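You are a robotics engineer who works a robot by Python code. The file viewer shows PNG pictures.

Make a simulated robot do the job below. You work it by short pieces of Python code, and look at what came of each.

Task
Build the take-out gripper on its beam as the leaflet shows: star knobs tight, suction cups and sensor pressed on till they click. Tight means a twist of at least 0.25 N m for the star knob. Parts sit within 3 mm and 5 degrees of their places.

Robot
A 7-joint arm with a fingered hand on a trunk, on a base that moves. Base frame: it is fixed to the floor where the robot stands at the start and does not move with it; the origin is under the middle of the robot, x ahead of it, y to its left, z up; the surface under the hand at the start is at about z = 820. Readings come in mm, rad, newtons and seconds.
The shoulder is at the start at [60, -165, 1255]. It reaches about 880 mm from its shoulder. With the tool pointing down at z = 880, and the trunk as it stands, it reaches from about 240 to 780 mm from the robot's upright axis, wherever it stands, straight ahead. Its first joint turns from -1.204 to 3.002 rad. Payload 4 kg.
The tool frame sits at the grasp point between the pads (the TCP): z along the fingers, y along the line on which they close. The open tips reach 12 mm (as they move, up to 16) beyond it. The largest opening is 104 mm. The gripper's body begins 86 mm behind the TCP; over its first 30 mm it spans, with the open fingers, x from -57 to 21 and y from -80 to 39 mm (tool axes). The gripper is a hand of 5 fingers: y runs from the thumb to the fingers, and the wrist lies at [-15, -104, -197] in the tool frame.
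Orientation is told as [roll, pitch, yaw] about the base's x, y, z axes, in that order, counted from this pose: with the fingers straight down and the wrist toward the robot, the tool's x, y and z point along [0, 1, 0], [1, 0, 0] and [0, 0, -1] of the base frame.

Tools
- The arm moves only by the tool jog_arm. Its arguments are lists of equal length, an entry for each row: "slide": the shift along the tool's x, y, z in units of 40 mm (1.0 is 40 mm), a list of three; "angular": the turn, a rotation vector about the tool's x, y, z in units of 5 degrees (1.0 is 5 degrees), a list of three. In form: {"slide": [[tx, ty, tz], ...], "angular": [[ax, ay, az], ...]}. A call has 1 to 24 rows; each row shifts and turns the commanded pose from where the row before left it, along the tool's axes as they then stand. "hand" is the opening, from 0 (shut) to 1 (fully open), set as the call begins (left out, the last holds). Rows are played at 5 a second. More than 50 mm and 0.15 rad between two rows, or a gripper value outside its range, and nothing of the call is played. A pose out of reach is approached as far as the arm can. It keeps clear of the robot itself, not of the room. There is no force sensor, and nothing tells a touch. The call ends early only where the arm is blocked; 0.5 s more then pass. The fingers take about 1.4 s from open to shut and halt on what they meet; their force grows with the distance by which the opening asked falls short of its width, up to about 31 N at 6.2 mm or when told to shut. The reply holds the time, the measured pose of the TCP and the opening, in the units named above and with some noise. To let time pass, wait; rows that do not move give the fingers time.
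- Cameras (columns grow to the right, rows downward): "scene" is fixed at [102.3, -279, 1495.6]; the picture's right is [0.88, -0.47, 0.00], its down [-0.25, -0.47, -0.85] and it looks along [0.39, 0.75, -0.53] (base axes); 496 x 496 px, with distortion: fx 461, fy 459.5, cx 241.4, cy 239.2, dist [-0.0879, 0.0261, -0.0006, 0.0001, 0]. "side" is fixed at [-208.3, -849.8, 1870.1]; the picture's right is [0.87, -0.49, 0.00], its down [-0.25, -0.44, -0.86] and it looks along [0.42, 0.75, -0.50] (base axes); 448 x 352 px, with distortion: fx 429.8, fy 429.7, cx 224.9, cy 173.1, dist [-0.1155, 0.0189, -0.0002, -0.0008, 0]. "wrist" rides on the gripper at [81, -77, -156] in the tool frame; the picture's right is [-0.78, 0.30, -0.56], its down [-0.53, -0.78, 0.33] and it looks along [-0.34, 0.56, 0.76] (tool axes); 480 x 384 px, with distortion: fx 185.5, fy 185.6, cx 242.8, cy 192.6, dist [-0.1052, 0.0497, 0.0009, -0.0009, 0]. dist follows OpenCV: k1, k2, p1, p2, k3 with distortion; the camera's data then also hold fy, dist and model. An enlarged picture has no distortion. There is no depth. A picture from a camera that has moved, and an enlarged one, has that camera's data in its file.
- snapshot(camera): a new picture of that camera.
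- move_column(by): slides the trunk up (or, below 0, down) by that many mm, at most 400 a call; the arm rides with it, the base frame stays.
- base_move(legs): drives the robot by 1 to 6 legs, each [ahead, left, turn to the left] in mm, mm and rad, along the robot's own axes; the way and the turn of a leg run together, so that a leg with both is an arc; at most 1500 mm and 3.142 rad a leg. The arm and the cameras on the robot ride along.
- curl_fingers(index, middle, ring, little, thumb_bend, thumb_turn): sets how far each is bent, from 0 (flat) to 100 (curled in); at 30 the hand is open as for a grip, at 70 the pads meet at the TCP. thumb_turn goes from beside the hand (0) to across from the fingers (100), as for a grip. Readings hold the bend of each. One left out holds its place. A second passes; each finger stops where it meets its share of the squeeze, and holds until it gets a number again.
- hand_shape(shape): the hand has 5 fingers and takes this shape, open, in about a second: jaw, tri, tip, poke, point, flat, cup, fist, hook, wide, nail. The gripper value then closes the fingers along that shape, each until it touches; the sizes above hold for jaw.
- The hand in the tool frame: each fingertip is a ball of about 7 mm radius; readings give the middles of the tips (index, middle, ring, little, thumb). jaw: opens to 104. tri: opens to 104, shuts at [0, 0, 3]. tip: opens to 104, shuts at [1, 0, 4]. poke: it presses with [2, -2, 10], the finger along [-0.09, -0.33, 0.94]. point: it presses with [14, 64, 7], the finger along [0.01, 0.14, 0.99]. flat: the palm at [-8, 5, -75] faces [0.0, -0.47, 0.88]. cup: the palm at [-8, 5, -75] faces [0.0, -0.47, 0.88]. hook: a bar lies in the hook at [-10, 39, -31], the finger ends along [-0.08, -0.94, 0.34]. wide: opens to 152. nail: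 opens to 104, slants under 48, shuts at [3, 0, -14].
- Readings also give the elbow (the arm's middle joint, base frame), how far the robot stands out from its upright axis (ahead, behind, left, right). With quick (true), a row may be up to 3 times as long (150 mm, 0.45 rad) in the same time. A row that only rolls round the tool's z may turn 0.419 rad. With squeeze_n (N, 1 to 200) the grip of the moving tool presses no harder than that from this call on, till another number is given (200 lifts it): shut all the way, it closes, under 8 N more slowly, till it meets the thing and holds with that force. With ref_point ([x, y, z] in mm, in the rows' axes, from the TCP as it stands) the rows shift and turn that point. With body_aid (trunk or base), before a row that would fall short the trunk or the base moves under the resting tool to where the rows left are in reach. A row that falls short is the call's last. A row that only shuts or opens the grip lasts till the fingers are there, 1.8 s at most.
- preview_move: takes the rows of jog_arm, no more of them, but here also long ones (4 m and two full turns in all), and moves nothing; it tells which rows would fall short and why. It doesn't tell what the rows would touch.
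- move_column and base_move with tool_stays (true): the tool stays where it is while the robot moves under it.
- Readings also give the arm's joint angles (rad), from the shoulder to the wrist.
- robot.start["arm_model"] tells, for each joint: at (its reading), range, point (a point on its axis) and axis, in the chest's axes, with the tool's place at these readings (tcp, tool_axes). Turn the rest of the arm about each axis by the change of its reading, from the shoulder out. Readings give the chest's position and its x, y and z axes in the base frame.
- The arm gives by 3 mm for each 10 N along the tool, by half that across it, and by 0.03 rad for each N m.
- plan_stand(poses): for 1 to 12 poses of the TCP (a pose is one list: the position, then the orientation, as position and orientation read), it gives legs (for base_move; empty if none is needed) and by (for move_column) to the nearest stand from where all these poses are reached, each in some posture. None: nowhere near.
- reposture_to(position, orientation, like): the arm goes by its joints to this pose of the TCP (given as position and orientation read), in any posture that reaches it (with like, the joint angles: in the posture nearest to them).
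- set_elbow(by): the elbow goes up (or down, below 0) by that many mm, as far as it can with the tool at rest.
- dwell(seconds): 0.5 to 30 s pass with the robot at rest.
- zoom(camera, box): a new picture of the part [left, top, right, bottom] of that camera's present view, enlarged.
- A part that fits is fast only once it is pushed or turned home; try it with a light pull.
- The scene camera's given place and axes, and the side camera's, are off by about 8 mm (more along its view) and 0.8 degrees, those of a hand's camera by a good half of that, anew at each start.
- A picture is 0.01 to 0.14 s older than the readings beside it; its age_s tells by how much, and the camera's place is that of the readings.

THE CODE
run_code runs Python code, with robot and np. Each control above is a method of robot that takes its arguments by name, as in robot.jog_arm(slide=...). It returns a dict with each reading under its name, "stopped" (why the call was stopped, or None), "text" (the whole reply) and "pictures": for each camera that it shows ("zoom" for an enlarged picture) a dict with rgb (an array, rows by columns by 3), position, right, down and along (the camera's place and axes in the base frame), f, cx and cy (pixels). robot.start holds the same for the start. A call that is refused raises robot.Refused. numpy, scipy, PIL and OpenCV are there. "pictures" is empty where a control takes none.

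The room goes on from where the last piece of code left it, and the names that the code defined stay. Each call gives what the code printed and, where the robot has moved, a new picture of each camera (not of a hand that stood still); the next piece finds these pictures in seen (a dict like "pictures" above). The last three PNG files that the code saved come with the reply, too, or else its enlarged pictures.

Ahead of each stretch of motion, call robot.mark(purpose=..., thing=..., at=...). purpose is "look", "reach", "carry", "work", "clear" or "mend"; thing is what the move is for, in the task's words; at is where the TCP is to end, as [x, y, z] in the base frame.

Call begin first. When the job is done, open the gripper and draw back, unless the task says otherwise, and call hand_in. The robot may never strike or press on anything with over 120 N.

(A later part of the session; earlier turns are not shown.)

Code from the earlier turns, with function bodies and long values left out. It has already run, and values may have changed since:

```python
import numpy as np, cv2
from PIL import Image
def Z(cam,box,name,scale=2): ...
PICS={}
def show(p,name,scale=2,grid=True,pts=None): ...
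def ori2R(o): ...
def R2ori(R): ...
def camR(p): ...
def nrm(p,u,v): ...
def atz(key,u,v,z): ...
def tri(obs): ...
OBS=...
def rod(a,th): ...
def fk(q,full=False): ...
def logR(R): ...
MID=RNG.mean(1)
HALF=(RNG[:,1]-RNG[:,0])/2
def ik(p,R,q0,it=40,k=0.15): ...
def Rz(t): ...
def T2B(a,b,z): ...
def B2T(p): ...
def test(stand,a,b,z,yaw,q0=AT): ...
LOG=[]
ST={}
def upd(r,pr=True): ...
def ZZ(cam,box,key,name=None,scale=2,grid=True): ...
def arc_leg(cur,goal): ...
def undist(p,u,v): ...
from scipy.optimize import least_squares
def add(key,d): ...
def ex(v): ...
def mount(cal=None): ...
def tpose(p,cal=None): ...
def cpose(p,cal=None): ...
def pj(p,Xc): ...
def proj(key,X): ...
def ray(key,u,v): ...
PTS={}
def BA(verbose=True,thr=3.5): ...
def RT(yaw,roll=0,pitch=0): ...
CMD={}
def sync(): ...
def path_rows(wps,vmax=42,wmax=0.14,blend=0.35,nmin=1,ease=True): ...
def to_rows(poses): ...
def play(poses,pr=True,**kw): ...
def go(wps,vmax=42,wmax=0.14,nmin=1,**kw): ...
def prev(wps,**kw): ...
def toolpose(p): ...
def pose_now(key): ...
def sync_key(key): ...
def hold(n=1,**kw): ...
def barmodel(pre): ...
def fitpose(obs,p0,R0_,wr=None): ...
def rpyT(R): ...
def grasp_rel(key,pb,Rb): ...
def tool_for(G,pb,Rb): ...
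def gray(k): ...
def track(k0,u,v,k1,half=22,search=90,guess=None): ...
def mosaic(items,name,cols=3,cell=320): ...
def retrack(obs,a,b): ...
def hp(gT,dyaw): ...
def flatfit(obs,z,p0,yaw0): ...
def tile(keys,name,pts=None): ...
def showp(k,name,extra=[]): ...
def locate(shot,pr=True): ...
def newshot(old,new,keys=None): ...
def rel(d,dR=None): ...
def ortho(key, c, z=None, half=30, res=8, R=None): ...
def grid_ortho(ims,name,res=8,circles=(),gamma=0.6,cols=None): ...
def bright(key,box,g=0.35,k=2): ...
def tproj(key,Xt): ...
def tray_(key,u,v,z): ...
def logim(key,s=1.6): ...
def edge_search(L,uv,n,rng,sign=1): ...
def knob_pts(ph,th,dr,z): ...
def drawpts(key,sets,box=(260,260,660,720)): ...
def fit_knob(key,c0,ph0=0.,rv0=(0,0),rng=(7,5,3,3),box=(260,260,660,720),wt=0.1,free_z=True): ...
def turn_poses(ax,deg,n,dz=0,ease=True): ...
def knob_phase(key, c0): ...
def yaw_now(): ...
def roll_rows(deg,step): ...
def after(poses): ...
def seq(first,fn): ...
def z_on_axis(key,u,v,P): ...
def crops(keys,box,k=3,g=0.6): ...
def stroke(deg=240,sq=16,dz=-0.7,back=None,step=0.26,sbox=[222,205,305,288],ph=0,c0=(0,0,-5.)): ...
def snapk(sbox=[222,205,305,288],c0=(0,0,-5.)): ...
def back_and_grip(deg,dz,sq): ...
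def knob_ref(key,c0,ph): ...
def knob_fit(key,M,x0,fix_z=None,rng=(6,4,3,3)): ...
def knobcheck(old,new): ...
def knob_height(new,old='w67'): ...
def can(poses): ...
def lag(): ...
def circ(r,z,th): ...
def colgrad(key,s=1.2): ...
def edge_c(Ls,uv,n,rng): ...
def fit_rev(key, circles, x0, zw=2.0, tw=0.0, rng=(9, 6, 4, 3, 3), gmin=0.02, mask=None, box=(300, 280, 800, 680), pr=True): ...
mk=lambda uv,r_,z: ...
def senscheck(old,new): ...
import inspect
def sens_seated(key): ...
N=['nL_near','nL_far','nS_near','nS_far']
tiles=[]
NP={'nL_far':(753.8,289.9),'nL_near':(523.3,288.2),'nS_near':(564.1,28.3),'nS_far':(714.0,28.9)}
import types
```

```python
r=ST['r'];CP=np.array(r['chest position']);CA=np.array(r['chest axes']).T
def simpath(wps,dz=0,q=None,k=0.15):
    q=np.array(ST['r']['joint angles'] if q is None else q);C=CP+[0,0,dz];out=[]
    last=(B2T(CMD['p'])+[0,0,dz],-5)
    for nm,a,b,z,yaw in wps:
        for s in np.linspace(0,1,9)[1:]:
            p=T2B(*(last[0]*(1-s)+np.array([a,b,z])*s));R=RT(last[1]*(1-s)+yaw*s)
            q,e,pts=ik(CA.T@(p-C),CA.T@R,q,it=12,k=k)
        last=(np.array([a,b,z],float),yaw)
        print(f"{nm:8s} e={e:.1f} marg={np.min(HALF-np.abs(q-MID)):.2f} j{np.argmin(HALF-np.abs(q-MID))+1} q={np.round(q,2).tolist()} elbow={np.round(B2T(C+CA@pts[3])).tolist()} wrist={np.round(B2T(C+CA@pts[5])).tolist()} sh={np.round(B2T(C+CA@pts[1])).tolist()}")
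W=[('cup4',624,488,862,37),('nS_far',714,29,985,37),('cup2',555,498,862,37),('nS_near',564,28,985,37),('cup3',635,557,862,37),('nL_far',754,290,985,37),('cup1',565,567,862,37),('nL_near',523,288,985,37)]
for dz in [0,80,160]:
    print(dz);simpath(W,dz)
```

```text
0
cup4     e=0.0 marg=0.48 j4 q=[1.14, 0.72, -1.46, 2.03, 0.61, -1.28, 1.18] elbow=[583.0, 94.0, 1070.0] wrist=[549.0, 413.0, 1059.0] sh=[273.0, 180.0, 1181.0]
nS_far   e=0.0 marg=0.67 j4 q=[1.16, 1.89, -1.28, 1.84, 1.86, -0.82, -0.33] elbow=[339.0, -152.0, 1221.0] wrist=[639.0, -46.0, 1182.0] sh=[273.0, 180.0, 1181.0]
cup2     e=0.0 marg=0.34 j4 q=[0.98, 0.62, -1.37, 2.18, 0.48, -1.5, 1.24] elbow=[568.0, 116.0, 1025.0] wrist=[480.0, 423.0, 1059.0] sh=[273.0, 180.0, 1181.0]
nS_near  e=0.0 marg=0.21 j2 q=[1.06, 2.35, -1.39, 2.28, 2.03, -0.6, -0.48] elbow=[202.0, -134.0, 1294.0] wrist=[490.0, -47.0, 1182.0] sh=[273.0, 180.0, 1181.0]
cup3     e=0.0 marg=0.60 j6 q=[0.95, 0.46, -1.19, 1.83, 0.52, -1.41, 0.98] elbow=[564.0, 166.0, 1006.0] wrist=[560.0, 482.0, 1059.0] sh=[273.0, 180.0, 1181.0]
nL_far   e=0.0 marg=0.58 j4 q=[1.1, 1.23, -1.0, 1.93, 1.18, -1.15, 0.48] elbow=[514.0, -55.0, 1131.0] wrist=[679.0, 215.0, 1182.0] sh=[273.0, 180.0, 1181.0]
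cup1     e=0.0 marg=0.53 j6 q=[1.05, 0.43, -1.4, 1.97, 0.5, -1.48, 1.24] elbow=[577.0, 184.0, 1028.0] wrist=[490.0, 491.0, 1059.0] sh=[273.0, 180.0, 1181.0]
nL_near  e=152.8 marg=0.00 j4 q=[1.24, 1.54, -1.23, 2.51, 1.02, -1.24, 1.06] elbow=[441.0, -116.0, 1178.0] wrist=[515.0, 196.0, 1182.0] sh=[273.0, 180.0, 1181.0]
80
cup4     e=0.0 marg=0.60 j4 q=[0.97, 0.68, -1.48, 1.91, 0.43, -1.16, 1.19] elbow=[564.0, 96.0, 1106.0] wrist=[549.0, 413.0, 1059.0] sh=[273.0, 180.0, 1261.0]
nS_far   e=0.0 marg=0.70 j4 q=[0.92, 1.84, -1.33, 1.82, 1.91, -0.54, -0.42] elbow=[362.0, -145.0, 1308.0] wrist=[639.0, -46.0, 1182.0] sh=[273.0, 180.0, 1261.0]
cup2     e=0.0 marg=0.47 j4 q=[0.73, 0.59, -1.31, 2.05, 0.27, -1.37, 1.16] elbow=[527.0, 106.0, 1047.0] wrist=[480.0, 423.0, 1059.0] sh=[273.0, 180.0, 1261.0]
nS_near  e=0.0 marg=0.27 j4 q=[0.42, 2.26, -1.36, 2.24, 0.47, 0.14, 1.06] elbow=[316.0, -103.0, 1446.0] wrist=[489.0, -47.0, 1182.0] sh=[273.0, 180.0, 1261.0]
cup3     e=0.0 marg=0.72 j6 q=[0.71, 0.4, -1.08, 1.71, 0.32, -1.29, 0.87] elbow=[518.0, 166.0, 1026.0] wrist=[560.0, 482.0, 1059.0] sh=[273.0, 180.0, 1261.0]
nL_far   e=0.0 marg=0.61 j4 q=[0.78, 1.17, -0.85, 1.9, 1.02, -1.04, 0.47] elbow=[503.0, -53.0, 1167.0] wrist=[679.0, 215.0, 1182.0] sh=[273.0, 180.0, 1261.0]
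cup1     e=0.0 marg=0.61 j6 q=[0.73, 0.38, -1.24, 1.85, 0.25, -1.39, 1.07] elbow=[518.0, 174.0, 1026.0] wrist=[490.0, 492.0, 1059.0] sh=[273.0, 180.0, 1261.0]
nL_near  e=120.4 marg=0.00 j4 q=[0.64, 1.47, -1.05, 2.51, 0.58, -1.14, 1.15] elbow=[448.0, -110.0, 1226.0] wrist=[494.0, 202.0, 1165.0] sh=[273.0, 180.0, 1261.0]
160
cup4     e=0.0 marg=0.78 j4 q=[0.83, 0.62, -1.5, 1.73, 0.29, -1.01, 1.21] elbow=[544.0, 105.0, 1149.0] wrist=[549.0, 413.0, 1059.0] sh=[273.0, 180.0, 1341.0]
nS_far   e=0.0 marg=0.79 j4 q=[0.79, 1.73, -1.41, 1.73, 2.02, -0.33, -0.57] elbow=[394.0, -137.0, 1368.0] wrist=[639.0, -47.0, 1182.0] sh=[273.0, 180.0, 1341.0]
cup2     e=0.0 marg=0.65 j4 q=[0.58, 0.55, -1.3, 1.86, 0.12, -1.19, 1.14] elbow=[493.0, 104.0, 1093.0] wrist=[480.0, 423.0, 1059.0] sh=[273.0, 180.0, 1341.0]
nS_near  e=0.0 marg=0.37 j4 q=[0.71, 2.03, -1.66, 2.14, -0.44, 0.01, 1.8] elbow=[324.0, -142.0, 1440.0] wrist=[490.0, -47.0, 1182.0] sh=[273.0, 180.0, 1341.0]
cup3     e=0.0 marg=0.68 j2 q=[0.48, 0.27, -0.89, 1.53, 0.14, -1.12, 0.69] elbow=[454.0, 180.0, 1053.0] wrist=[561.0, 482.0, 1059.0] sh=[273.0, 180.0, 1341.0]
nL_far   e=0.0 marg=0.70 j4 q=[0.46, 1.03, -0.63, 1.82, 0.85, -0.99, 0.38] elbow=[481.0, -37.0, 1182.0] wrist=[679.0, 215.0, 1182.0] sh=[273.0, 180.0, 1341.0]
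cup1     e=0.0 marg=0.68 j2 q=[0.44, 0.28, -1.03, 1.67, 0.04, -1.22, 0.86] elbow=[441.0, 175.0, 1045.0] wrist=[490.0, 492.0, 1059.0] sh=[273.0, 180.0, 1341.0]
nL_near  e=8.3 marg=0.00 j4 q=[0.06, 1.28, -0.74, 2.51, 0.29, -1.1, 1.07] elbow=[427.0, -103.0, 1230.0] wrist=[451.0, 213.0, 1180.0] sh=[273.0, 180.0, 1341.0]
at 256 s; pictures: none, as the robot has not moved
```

```python
for dz,y1,y2,y3,y4 in [(210,0,-15,15,37),(210,-10,-30,0,10),(210,10,0,25,55)]:
    W=[('cup4',624,488,862,37),('nS_far',714,29,985,y1),('cup2',555,498,862,37),('nS_near',564,28,985,y2),('cup3',635,557,862,37),('nL_far',754,290,985,y3),('cup1',565,567,862,37),('nL_nearH',523,288,1025,y4),('nL_near',523,288,985,y4)]
    print(dz,y1,y2,y3,y4);simpath(W,dz,k=0.03)
print([ (l['time_s'],np.round(B2T(np.array(l['position']))).tolist(),round(float(np.degrees(l['orientation'][2])-15.2)),np.round(B2T(np.array(l['elbow']))).tolist(),round(l['chest position'][2])) for l in LOG if 'elbow' in l and l['position'][2]<900])
```

```text
210 0 -15 15 37
cup4     e=0.0 marg=0.89 j3 q=[0.88, 0.57, -1.67, 1.59, 0.23, -0.89, 1.36] elbow=[549.0, 125.0, 1200.0] wrist=[549.0, 413.0, 1059.0] sh=[273.0, 180.0, 1391.0]
nS_far   e=0.0 marg=0.66 j4 q=[0.79, 1.64, -1.52, 1.85, 0.48, -0.53, 1.45] elbow=[415.0, -130.0, 1393.0] wrist=[609.0, 14.0, 1182.0] sh=[273.0, 180.0, 1391.0]
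cup2     e=0.0 marg=0.79 j4 q=[0.73, 0.54, -1.59, 1.72, 0.09, -1.06, 1.38] elbow=[521.0, 123.0, 1165.0] wrist=[480.0, 423.0, 1059.0] sh=[273.0, 180.0, 1391.0]
nS_near  e=0.0 marg=0.23 j4 q=[0.38, 1.8, -1.48, 2.28, -0.06, -0.89, 2.24] elbow=[396.0, -133.0, 1444.0] wrist=[459.0, 41.0, 1182.0] sh=[273.0, 180.0, 1391.0]
cup3     e=0.0 marg=0.77 j2 q=[0.76, 0.37, -1.42, 1.39, 0.24, -0.93, 1.13] elbow=[521.0, 180.0, 1159.0] wrist=[560.0, 482.0, 1059.0] sh=[273.0, 180.0, 1391.0]
nL_far   e=0.0 marg=0.72 j4 q=[0.78, 1.07, -1.21, 1.8, 0.54, -0.97, 1.14] elbow=[514.0, -26.0, 1268.0] wrist=[657.0, 248.0, 1182.0] sh=[273.0, 180.0, 1391.0]
cup1     e=0.0 marg=0.74 j2 q=[0.66, 0.34, -1.41, 1.52, 0.11, -1.07, 1.2] elbow=[497.0, 181.0, 1135.0] wrist=[490.0, 492.0, 1059.0] sh=[273.0, 180.0, 1391.0]
nL_nearH e=0.0 marg=0.01 j4 q=[0.54, 1.34, -1.3, 2.5, 0.22, -1.04, 1.24] elbow=[459.0, -94.0, 1312.0] wrist=[449.0, 214.0, 1223.0] sh=[273.0, 180.0, 1391.0]
nL_near  e=0.0 marg=0.11 j4 q=[0.46, 1.29, -1.31, 2.41, 0.1, -0.99, 1.27] elbow=[457.0, -88.0, 1291.0] wrist=[449.0, 214.0, 1183.0] sh=[273.0, 180.0, 1391.0]
210 -10 -30 0 10
cup4     e=0.0 marg=0.89 j3 q=[0.88, 0.57, -1.67, 1.59, 0.23, -0.89, 1.36] elbow=[549.0, 125.0, 1200.0] wrist=[549.0, 413.0, 1059.0] sh=[273.0, 180.0, 1391.0]
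nS_far   e=0.0 marg=0.63 j4 q=[0.77, 1.61, -1.49, 1.88, 0.45, -0.68, 1.62] elbow=[420.0, -127.0, 1388.0] wrist=[608.0, 32.0, 1182.0] sh=[273.0, 180.0, 1391.0]
cup2     e=0.0 marg=0.79 j4 q=[0.72, 0.54, -1.58, 1.72, 0.09, -1.06, 1.37] elbow=[520.0, 123.0, 1164.0] wrist=[480.0, 423.0, 1059.0] sh=[273.0, 180.0, 1391.0]
nS_near  e=0.0 marg=0.21 j4 q=[0.34, 1.74, -1.39, 2.3, 0.13, -1.09, 2.33] elbow=[406.0, -131.0, 1426.0] wrist=[465.0, 67.0, 1182.0] sh=[273.0, 180.0, 1391.0]
cup3     e=0.0 marg=0.77 j2 q=[0.76, 0.37, -1.42, 1.39, 0.25, -0.93, 1.13] elbow=[521.0, 180.0, 1159.0] wrist=[560.0, 482.0, 1059.0] sh=[273.0, 180.0, 1391.0]
nL_far   e=0.0 marg=0.71 j4 q=[0.74, 0.99, -1.14, 1.8, 0.44, -1.2, 1.37] elbow=[516.0, -10.0, 1247.0] wrist=[649.0, 275.0, 1182.0] sh=[273.0, 180.0, 1391.0]
cup1     e=0.0 marg=0.74 j2 q=[0.67, 0.34, -1.42, 1.52, 0.11, -1.07, 1.21] elbow=[498.0, 181.0, 1136.0] wrist=[490.0, 492.0, 1059.0] sh=[273.0, 180.0, 1391.0]
nL_nearH e=10.3 marg=0.00 j4 q=[0.43, 1.13, -1.2, 2.51, 0.12, -1.55, 1.6] elbow=[466.0, -61.0, 1248.0] wrist=[426.0, 256.0, 1219.0] sh=[273.0, 180.0, 1391.0]
nL_near  e=0.0 marg=0.08 j4 q=[0.36, 1.1, -1.22, 2.43, 0.02, -1.48, 1.61] elbow=[456.0, -58.0, 1232.0] wrist=[422.0, 257.0, 1182.0] sh=[273.0, 180.0, 1391.0]
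210 10 0 25 55
cup4     e=0.0 marg=0.89 j3 q=[0.88, 0.57, -1.67, 1.59, 0.23, -0.89, 1.36] elbow=[549.0, 125.0, 1200.0] wrist=[549.0, 413.0, 1059.0] sh=[273.0, 180.0, 1391.0]
nS_far   e=0.0 marg=0.71 j4 q=[0.82, 1.65, -1.56, 1.81, 0.59, -0.37, 1.19] elbow=[411.0, -131.0, 1395.0] wrist=[613.0, -4.0, 1182.0] sh=[273.0, 180.0, 1391.0]
cup2     e=0.0 marg=0.79 j4 q=[0.74, 0.53, -1.61, 1.72, 0.1, -1.06, 1.39] elbow=[524.0, 125.0, 1168.0] wrist=[480.0, 423.0, 1059.0] sh=[273.0, 180.0, 1391.0]
nS_near  e=0.0 marg=0.28 j4 q=[0.44, 1.85, -1.56, 2.23, -0.23, -0.66, 2.14] elbow=[384.0, -135.0, 1456.0] wrist=[461.0, 14.0, 1183.0] sh=[273.0, 180.0, 1391.0]
cup3     e=0.0 marg=0.77 j2 q=[0.76, 0.37, -1.41, 1.39, 0.24, -0.93, 1.12] elbow=[521.0, 180.0, 1158.0] wrist=[559.0, 482.0, 1059.0] sh=[273.0, 180.0, 1391.0]
nL_far   e=0.0 marg=0.74 j4 q=[0.83, 1.1, -1.26, 1.77, 0.63, -0.83, 0.95] elbow=[514.0, -33.0, 1280.0] wrist=[665.0, 232.0, 1182.0] sh=[273.0, 180.0, 1391.0]
cup1     e=0.0 marg=0.74 j2 q=[0.65, 0.34, -1.4, 1.52, 0.11, -1.07, 1.2] elbow=[495.0, 180.0, 1134.0] wrist=[490.0, 492.0, 1059.0] sh=[273.0, 180.0, 1391.0]
nL_nearH e=0.0 marg=0.07 j4 q=[0.65, 1.43, -1.37, 2.44, 0.4, -0.75, 0.89] elbow=[453.0, -104.0, 1339.0] wrist=[475.0, 194.0, 1222.0] sh=[273.0, 180.0, 1391.0]
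nL_near  e=0.0 marg=0.16 j4 q=[0.55, 1.36, -1.37, 2.35, 0.27, -0.7, 0.94] elbow=[456.0, -97.0, 1316.0] wrist=[475.0, 194.0, 1182.0] sh=[273.0, 180.0, 1391.0]
[(11.0, [733.0, 649.0, 834.0], 91, [558.0, 285.0, 1023.0], 1179), (12.5, [734.0, 649.0, 834.0], 91, [558.0, 285.0, 1023.0], 1179), (34.4, [731.0, -68.0, 882.0], 90, [438.0, -114.0, 1168.0], 1184), (35.6, [732.0, -67.0, 836.0], 90, [446.0, -107.0, 1136.0], 1184), (37.8, [732.0, -67.0, 836.0], 90, [446.0, -107.0, 1136.0], 1184), (48.0, [700.0, 470.0, 896.0], 112, [564.0, 129.0, 1015.0], 1184), (49.4, [701.0, 472.0, 894.0], 112, [595.0, 101.0, 1112.0], 1186), (50.5, [699.0, 472.0, 854.0], 112, [592.0, 105.0, 1090.0], 1186), (52.5, [699.0, 472.0, 854.0], 112, [592.0, 105.0, 1090.0], 1186), (140.9, [689.0, 538.0, 891.0], 63, [613.0, 141.0, 1203.0], 1177), (141.9, [692.0, 551.0, 858.0], 66, [613.0, 160.0, 1179.0], 1177), (144.0, [692.0, 550.0, 857.0], 66, [614.0, 157.0, 1180.0], 1177), (234.3, [744.0, 506.0, 860.0], -5, [607.0, 186.0, 1106.0], 1180), (236.4, [744.0, 506.0, 860.0], -5, [607.0, 186.0, 1106.0], 1180)]
at 256 s; pictures: none, as the robot has not moved
```

```python
sync_key('w106_h')
CUPXY=np.array([-0.5,1.0,0])
def over(n,z,yaw,off=CUPXY):
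    R=RT(yaw);p=PTS[n]-R@off;p[2]=z;return p,R
H=over('cup4',902,37)
wps=[(T2B(637.9,163,1012),RT(-4),34),(T2B(629,385,1003),RT(28),46),(H[0]+[0,0,32],H[1],42),H+(24,)]
rows=path_rows(wps);print(len(rows),can(rows))
robot.mark(purpose='clear',thing='sensor',at=T2B(637.9,163,1012).tolist())
robot.mark(purpose='reach',thing='suction cup',at=over('cup4',862,37)[0].tolist())
r=play(rows,hand=0.55)
print(B2T(np.array(r['elbow'])))
BOX={'h':[185,175,285,255],'a':[40,60,340,300]}
ZZ('wrist',BOX['h'],'w107_h');ZZ('wrist',BOX['a'],'w107_a');showp('w107_a','z1.png');showp('w107_h','z2.png')
```

```text
12 True
t=258.7 stop=None T=[624.0, 485.0, 904.6] rpy=[-0.11, 0.0, 36.82] w=57.4 q=[1.323, 0.742, -1.543, 2.098, 0.735, -1.299, 1.239] chestz=1180.5
   rows 12 err [ 0.6 -3.   2.6] [-0.1 -0.1 -0.2]
[ 598.8   97.  1118.4]
at 259 s; pictures: scene, wrist, side, z1.png, z2.png
```

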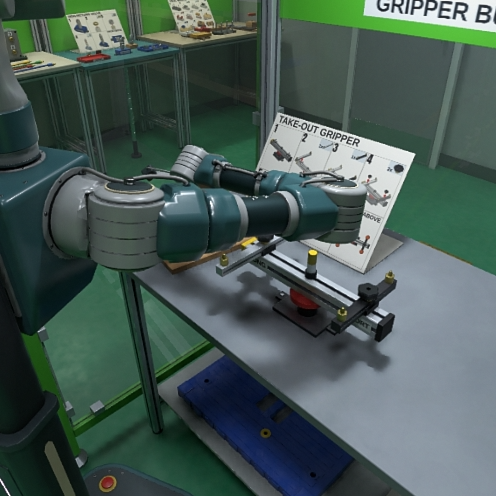

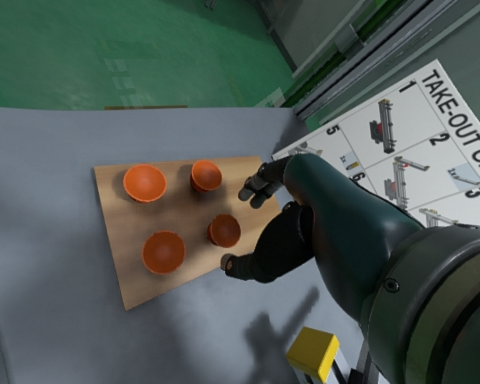

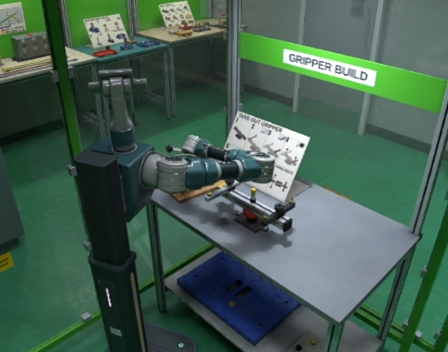

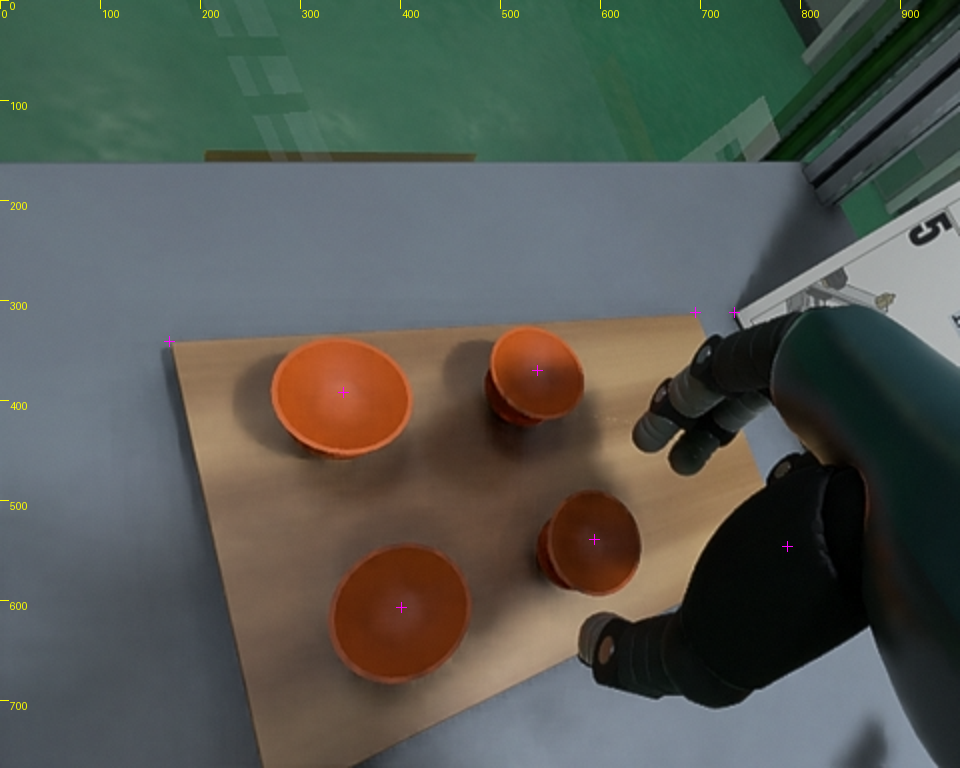

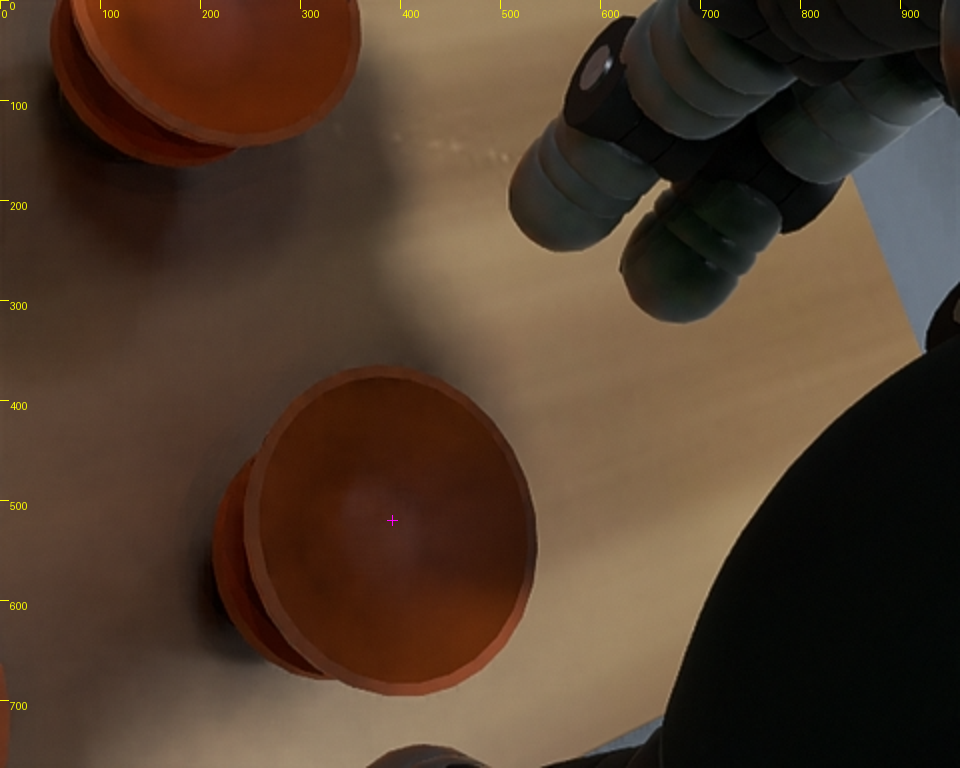

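```python
def rimfit(key,P,r=20.0,rngs=(10,5,3,2),freer=False,gmin=0.02):
    # upright rim in base frame, z fixed; returns centre and radius
    Ls=colgrad(key);th=np.radians(np.arange(0,360,4.));x=np.r_[P[:2],r]
    f=lambda x:proj(key,np.r_[x[:2],P[2]]+circ(x[2],0,th))
    for rg in rngs:
        uv=f(x);tg=np.roll(uv,-1,0)-np.roll(uv,1,0);n=np.stack([tg[:,1],-tg[:,0]],1);n/=np.linalg.norm(n,axis=1)[:,None];n*=np.sign(np.sum(n*(uv-uv.mean(0)),1).mean())
        t,g=edge_c(Ls,uv,n,rg);ok=(g>gmin)&(np.abs(t)<rg)&(uv[:,0]>4)&(uv[:,0]<955)&(uv[:,1]>4)&(uv[:,1]<763);q=uv+t[:,None]*n
        s=least_squares(lambda x:np.r_[np.sum((f(x)-q)*n,1)[ok],(x[2]-r)*(0.1 if freer else 50)],x,loss='cauchy',f_scale=0.6);x=s.x
    return np.r_[x[:2],P[2]],x[2],float(np.median(np.abs(s.fun))),int(ok.sum())
for c in ['cup1','cup2','cup3','cup4']:
    X,rr,m,n=rimfit('w107_a',PTS[c],freer=True,rngs=(5,3,2));print(c,B2T(X),round(rr,2),round(m,2),n,'was',B2T(PTS[c]));add('w107_a',{c:tuple(proj('w107_a',X))})
X,rr,m,n=rimfit('w107_h',PTS['cup4'],freer=True,rngs=(16,8,4,3));print(B2T(X),rr,m,n)
locate(ST['n']);print(pose_now('w107_h'))
X,rr,m,n=rimfit('w107_h',PTS['cup4'],freer=True,rngs=(16,8,4,3));print(B2T(X),rr,m,n)
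ZZ('scene',[205,225,405,345],'s107');showp('s107','z1.png',[T2B(638.4,158.8,976.9)])
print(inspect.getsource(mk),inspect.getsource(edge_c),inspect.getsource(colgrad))
```

```text
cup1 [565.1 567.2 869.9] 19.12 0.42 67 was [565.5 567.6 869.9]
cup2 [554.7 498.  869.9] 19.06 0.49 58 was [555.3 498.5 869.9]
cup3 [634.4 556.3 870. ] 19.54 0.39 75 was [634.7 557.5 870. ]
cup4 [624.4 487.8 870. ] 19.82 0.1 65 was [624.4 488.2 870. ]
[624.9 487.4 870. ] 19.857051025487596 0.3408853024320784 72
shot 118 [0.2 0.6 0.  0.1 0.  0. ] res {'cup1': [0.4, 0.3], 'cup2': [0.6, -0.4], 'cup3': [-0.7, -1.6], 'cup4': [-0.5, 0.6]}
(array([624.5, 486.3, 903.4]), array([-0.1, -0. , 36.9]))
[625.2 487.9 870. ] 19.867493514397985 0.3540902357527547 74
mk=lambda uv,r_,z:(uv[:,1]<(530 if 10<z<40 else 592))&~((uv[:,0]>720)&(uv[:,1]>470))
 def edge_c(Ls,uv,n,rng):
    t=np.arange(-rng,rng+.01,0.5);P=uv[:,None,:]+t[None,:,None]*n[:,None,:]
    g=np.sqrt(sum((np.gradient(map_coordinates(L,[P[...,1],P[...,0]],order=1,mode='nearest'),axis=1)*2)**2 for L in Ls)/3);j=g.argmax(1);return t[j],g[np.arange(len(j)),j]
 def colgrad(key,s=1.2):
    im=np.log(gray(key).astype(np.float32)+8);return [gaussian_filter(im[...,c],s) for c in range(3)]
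at 259 s; pictures: z1.png
```

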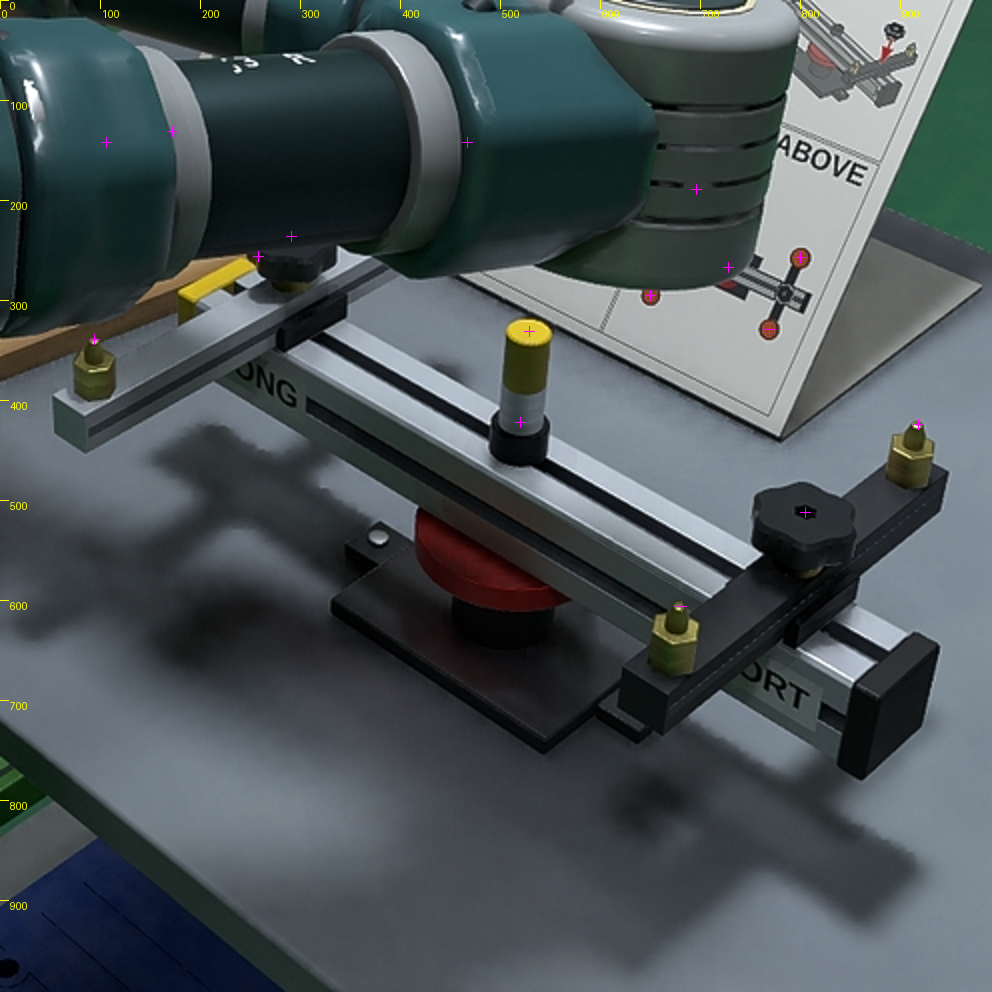

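```python
def cup_in_tool(key,P,**kw):
    X,rr,m,n=rimfit(key,P,**kw);Pt,R=tpose(PICS[key]);return R.T@(X-Pt),X,m,n
r=go([rel([-0.6,1.3,-41.4])+(20,)])
ZZ('wrist',BOX['h'],'w108_h');ZZ('wrist',BOX['a'],'w108_a')
def loc_cups(key,names):
    for c in names:
        u,v=proj(key,PTS[c])
        if 30<u<930 and 30<v<740:
            X,rr,m,n=rimfit(key,PTS[c],r=19.6,freer=True,rngs=(7,4,2))
            if n>35 and m<0.8: add(key,{c:tuple(proj(key,X))})
    locate(PICS[key]['shot'])
loc_cups('w108_a',['cup1','cup2','cup3'])
t,X,m,n=cup_in_tool('w108_h',PTS['cup4'],rngs=(16,8,4,3));print(pose_now('w108_h'),'cup in tool',t,B2T(X),m,n,B2T(np.array(r['elbow'])))
show(PICS['w108_h'],'z1.png')
if np.linalg.norm(t[:2]-CUPXY[:2])<1.8 and abs(t[2]+8)<1.6:
    r=hold(1,hand=0,squeeze_n=14);print(r['fingertips'],r['bend'])
    ZZ('wrist',BOX['h'],'w109_h');ZZ('wrist',BOX['a'],'w109_a');Image.fromarray((255*(gray('w109_h')/255.)**0.6).astype(np.uint8)).save('z2.png')
```

```text
t=259.8 stop=None T=[623.2, 487.5, 861.7] rpy=[-0.11, 0.0, 36.82] w=57.4 q=[1.239, 0.726, -1.576, 2.056, 0.63, -1.248, 1.26] chestz=1180.5
   rows 4 err [ 0.5 -1.8  1.1] [-0.1 -0.1 -0.2]
shot 119 [ 0.2  0.2 -0.2 -0.1 -0.1  0.3] res {'cup1': [0.3, 1.3], 'cup2': [0.3, -0.5], 'cup3': [-0.9, -1.1]}
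(array([623.3, 487.9, 861.1]), array([-0.1, -0. , 36.9])) cup in tool [-0.9  1.3 -8.9] [624.9 488.  870. ] 0.5086382546849995 56 [ 594.    98.9 1094.7]
t=261.7 stop=None T=[622.7, 487.8, 863.1] rpy=[-0.11, -0.11, 36.82] w=26.3 q=[1.239, 0.726, -1.576, 2.058, 0.628, -1.248, 1.26] chestz=1180.5
   rows 1 err [-0.1 -1.5  2.5] [-0.  -0.2 -0.2]
[[8.0, 17.6, 4.1], [-9.0, 18.5, 3.8], [-24.8, -6.9, -58.3], [-36.0, -7.8, -64.0], [0.2, -19.9, 1.8]] [62.0, 62.0, 97.0, 98.0, 59.0, 100.0]
at 262 s; pictures: scene, wrist, side, z1.png, z2.png
```

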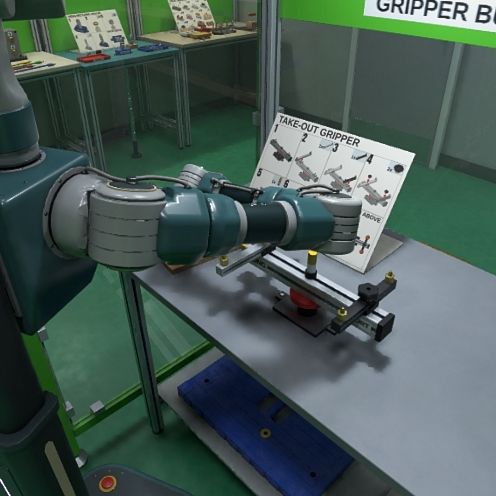

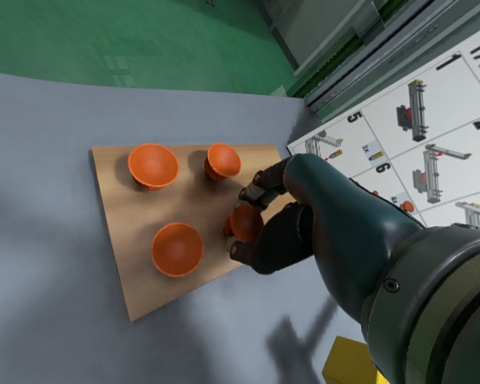

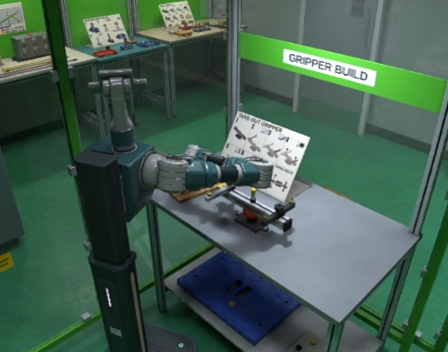

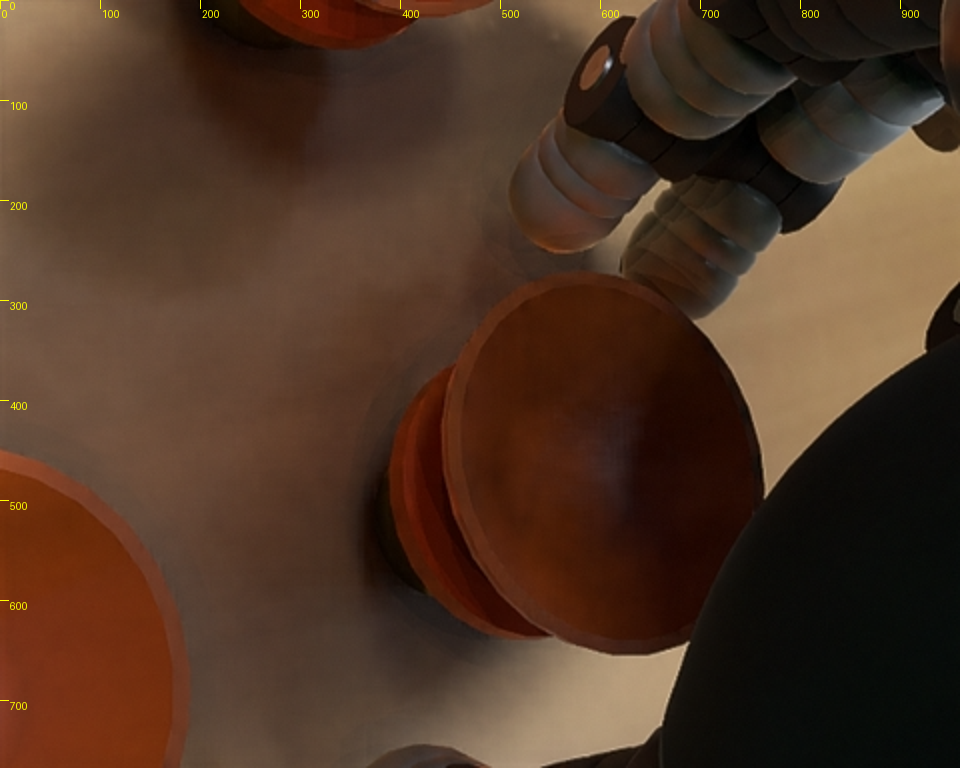

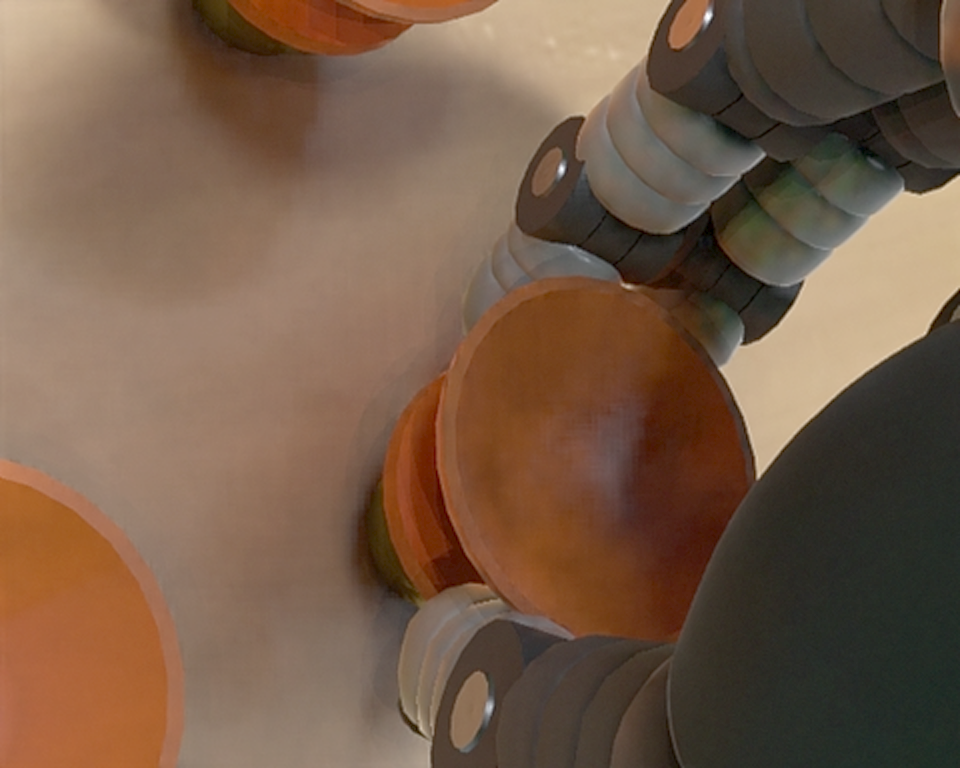

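```python
robot.mark(purpose='carry',thing='suction cup',at=over('nS_far',981,-10)[0].tolist())
r=upd(robot.move_column(by=200));CMD['p']=CMD['p']+[0,0,200]
print(B2T(ST['p']-CMD['p']),B2T(np.array(r['elbow'])),r['fingertips'])
ZZ('wrist',BOX['h'],'w110_h');ZZ('wrist',BOX['a'],'w110_a')
def overlay(key,x,circles,box=(300,230,820,700),k=2,g=0.55):
    im=cv2.resize((255*(gray(key)[box[1]:box[3],box[0]:box[2]]/255.)**g).astype(np.uint8),None,fx=k,fy=k,interpolation=cv2.INTER_CUBIC)
    for r_,z,*_ in circles:
        for u,v in tproj(key,x[:3]+circ(r_,z,np.radians(np.arange(0,360,6.)))@ex(np.r_[x[3:5],0]).T): cv2.circle(im,(int(round((u-box[0])*k+.5)),int(round((v-box[1])*k+.5))),1,(0,255,255),-1)
    return im
x0=np.r_[t,0,0]
Image.fromarray(overlay('w108_h',x0,[(20,0),(16,16.8),(16,20),(9,36.7)])).save('z1.png')
Image.fromarray(overlay('w110_h',x0,[(20,0),(16,16.8),(16,20),(9,36.7)])).save('z2.png')
```

```text
t=264.7 stop=None T=[623.4, 487.9, 1061.1] rpy=[-0.11, 0.0, 36.82] w=24.4 q=[1.251, 0.724, -1.587, 2.056, 0.634, -1.244, 1.267] chestz=1379.6
[ 0.7 -1.4  0.5] [ 592.3   98.  1295.9] [[8.0, 17.6, 4.1], [-9.0, 18.5, 3.8], [-25.0, -3.7, -66.1], [-36.9, -5.9, -71.0], [-1.5, -20.1, 1.5]]
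at 265 s; pictures: scene, wrist, side, z1.png, z2.png
```

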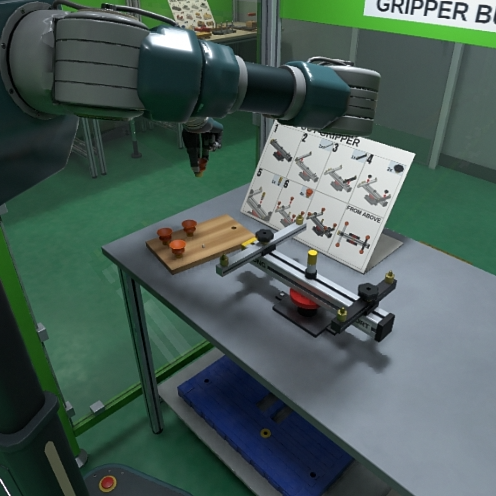

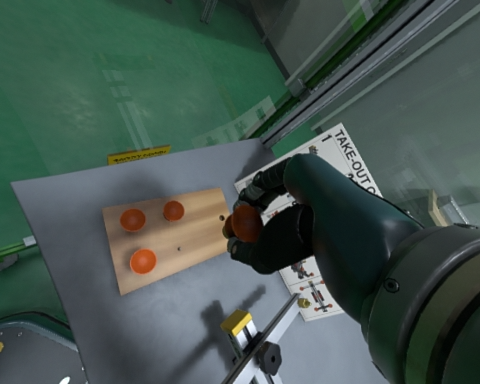

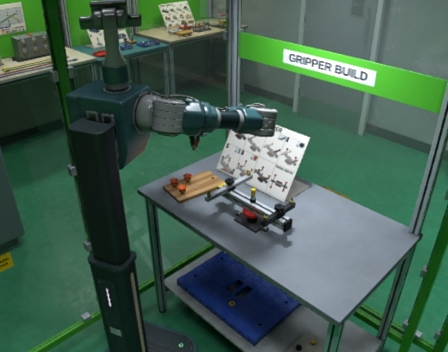

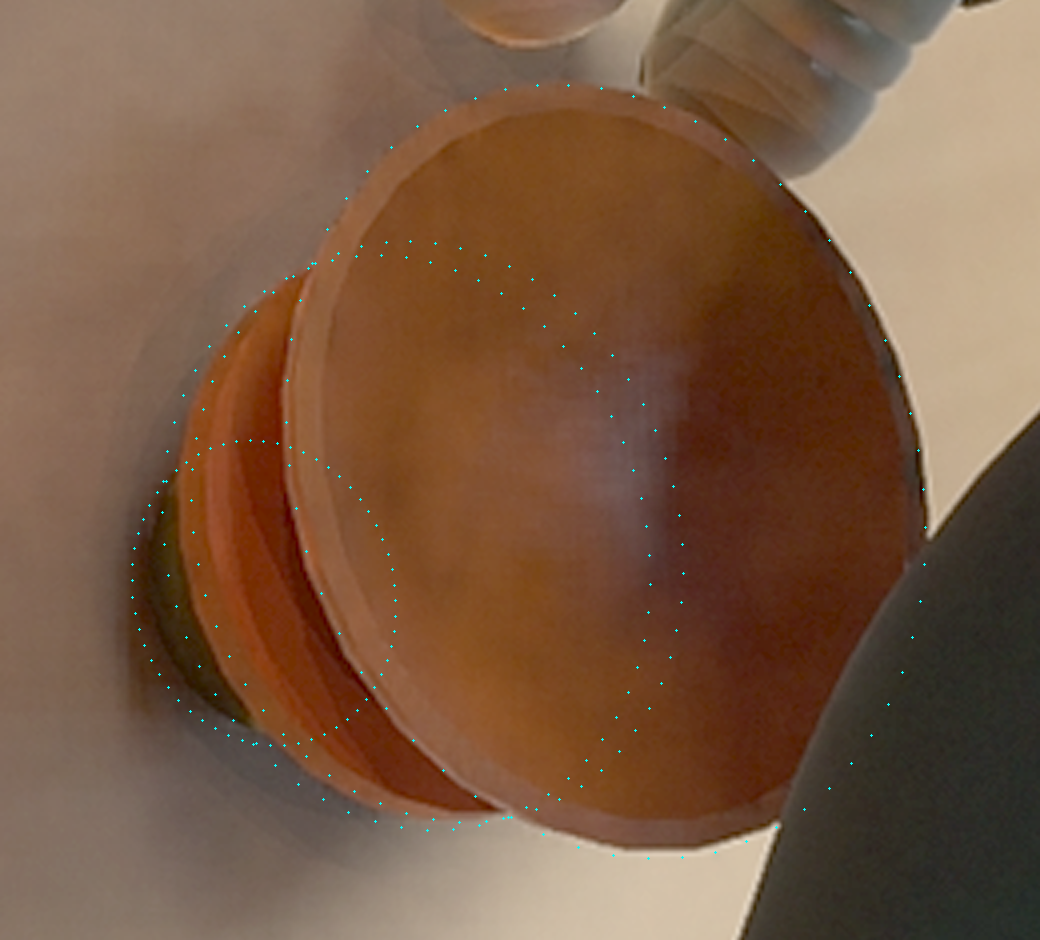

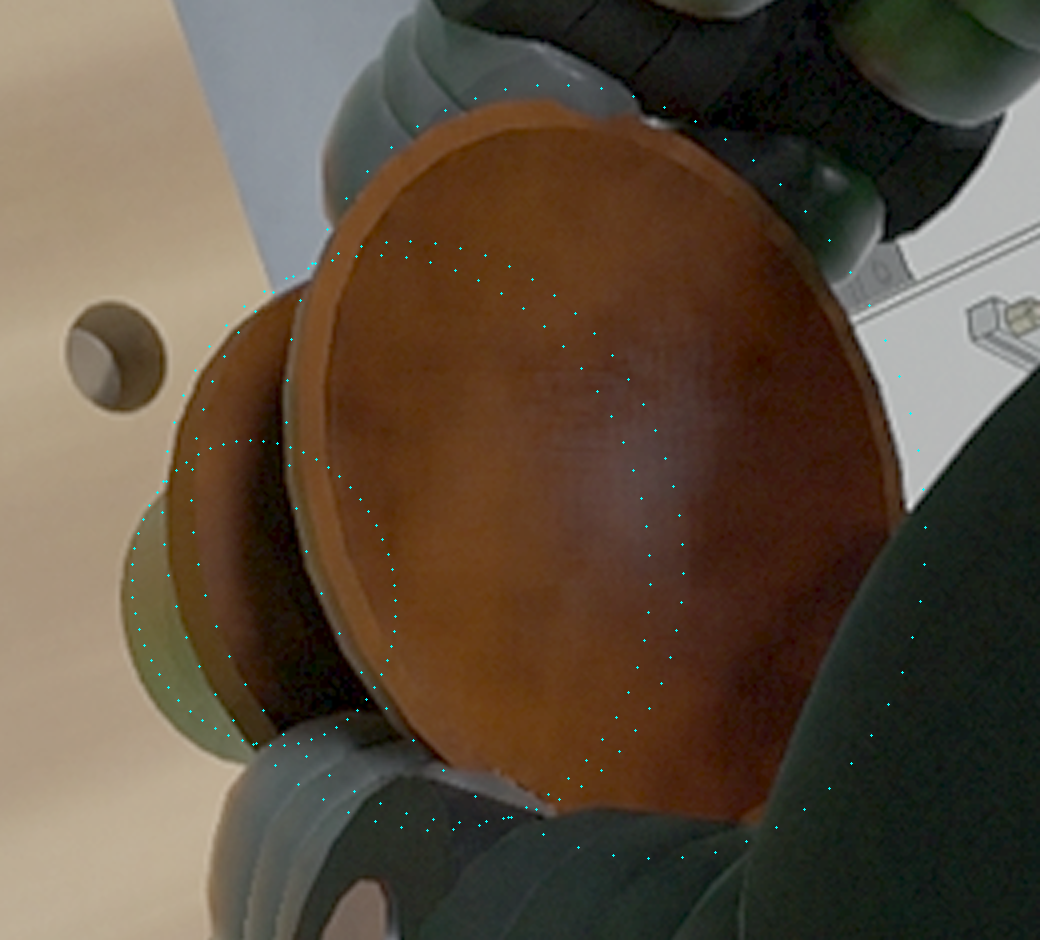

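```python
def circ_z(key,x,r_,z0,side,mask=None,freer=False,rngs=(12,6,3)):
    Ls=colgrad(key);th=np.radians(np.arange(0,360,3.));y=np.array([r_,z0],float)
    f=lambda y:tproj(key,x[:3]+circ(y[0],y[1],th)@ex(np.r_[x[3:5],0]).T)
    ax=tproj(key,x[:3]+[0,0,10])-tproj(key,x[:3]);ax/=np.linalg.norm(ax)
    for rg in rngs:
        uv=f(y);tg=np.roll(uv,-1,0)-np.roll(uv,1,0);n=np.stack([tg[:,1],-tg[:,0]],1);n/=np.linalg.norm(n,axis=1)[:,None];n*=np.sign(np.sum(n*(uv-uv.mean(0)),1).mean())
        t_,g=edge_c(Ls,uv,n,rg);ok=(g>0.02)&(np.abs(t_)<rg)&(n@ax>side);q=uv+t_[:,None]*n
        s=least_squares(lambda y:np.r_[np.sum((f(y)-q)*n,1)[ok],(y[0]-r_)*(0.1 if freer else 100)],y,loss='cauchy',f_scale=0.6);y=s.x
    return np.round(y,2),round(float(np.median(np.abs(s.fun))),2),int(ok.sum())
xu,im=fit_rev('w108_h',[(19.9,0,'far'),(19.9,0.8,'near')],np.r_[t,0,0],tw=3000,zw=1,rng=(6,4,3),mask=lambda uv,r_,z:~((uv[:,0]>690)&(uv[:,1]>490)))
print('ring',circ_z('w108_h',xu,16,18.3,0.3,rngs=(5,3)),circ_z('w108_h',xu,16,18.3,0.2,freer=True,rngs=(5,3)))
print('neck',circ_z('w108_h',xu,9,35,0.6,rngs=(5,3)))
Image.fromarray(overlay('w108_h',xu,[(19.9,0),(16,18.3),(9,35)])).save('z1.png')
ZZ('scene',[160,120,243,203],'s110','z2.png');ZZ('scene',[140,205,260,285],'s110t','z3.png')
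```

```text
w108_h origin [-0.9  1.5 -9. ] tilt [-0. -0.] med 0.49 [43, 46]
ring (array([16. , 18.5]), 0.5, 45) (array([15.7, 19.1]), 0.51, 48)
neck (array([ 9. , 35.1]), 0.39, 28)
at 265 s; pictures: z1.png, z2.png, z3.png
```

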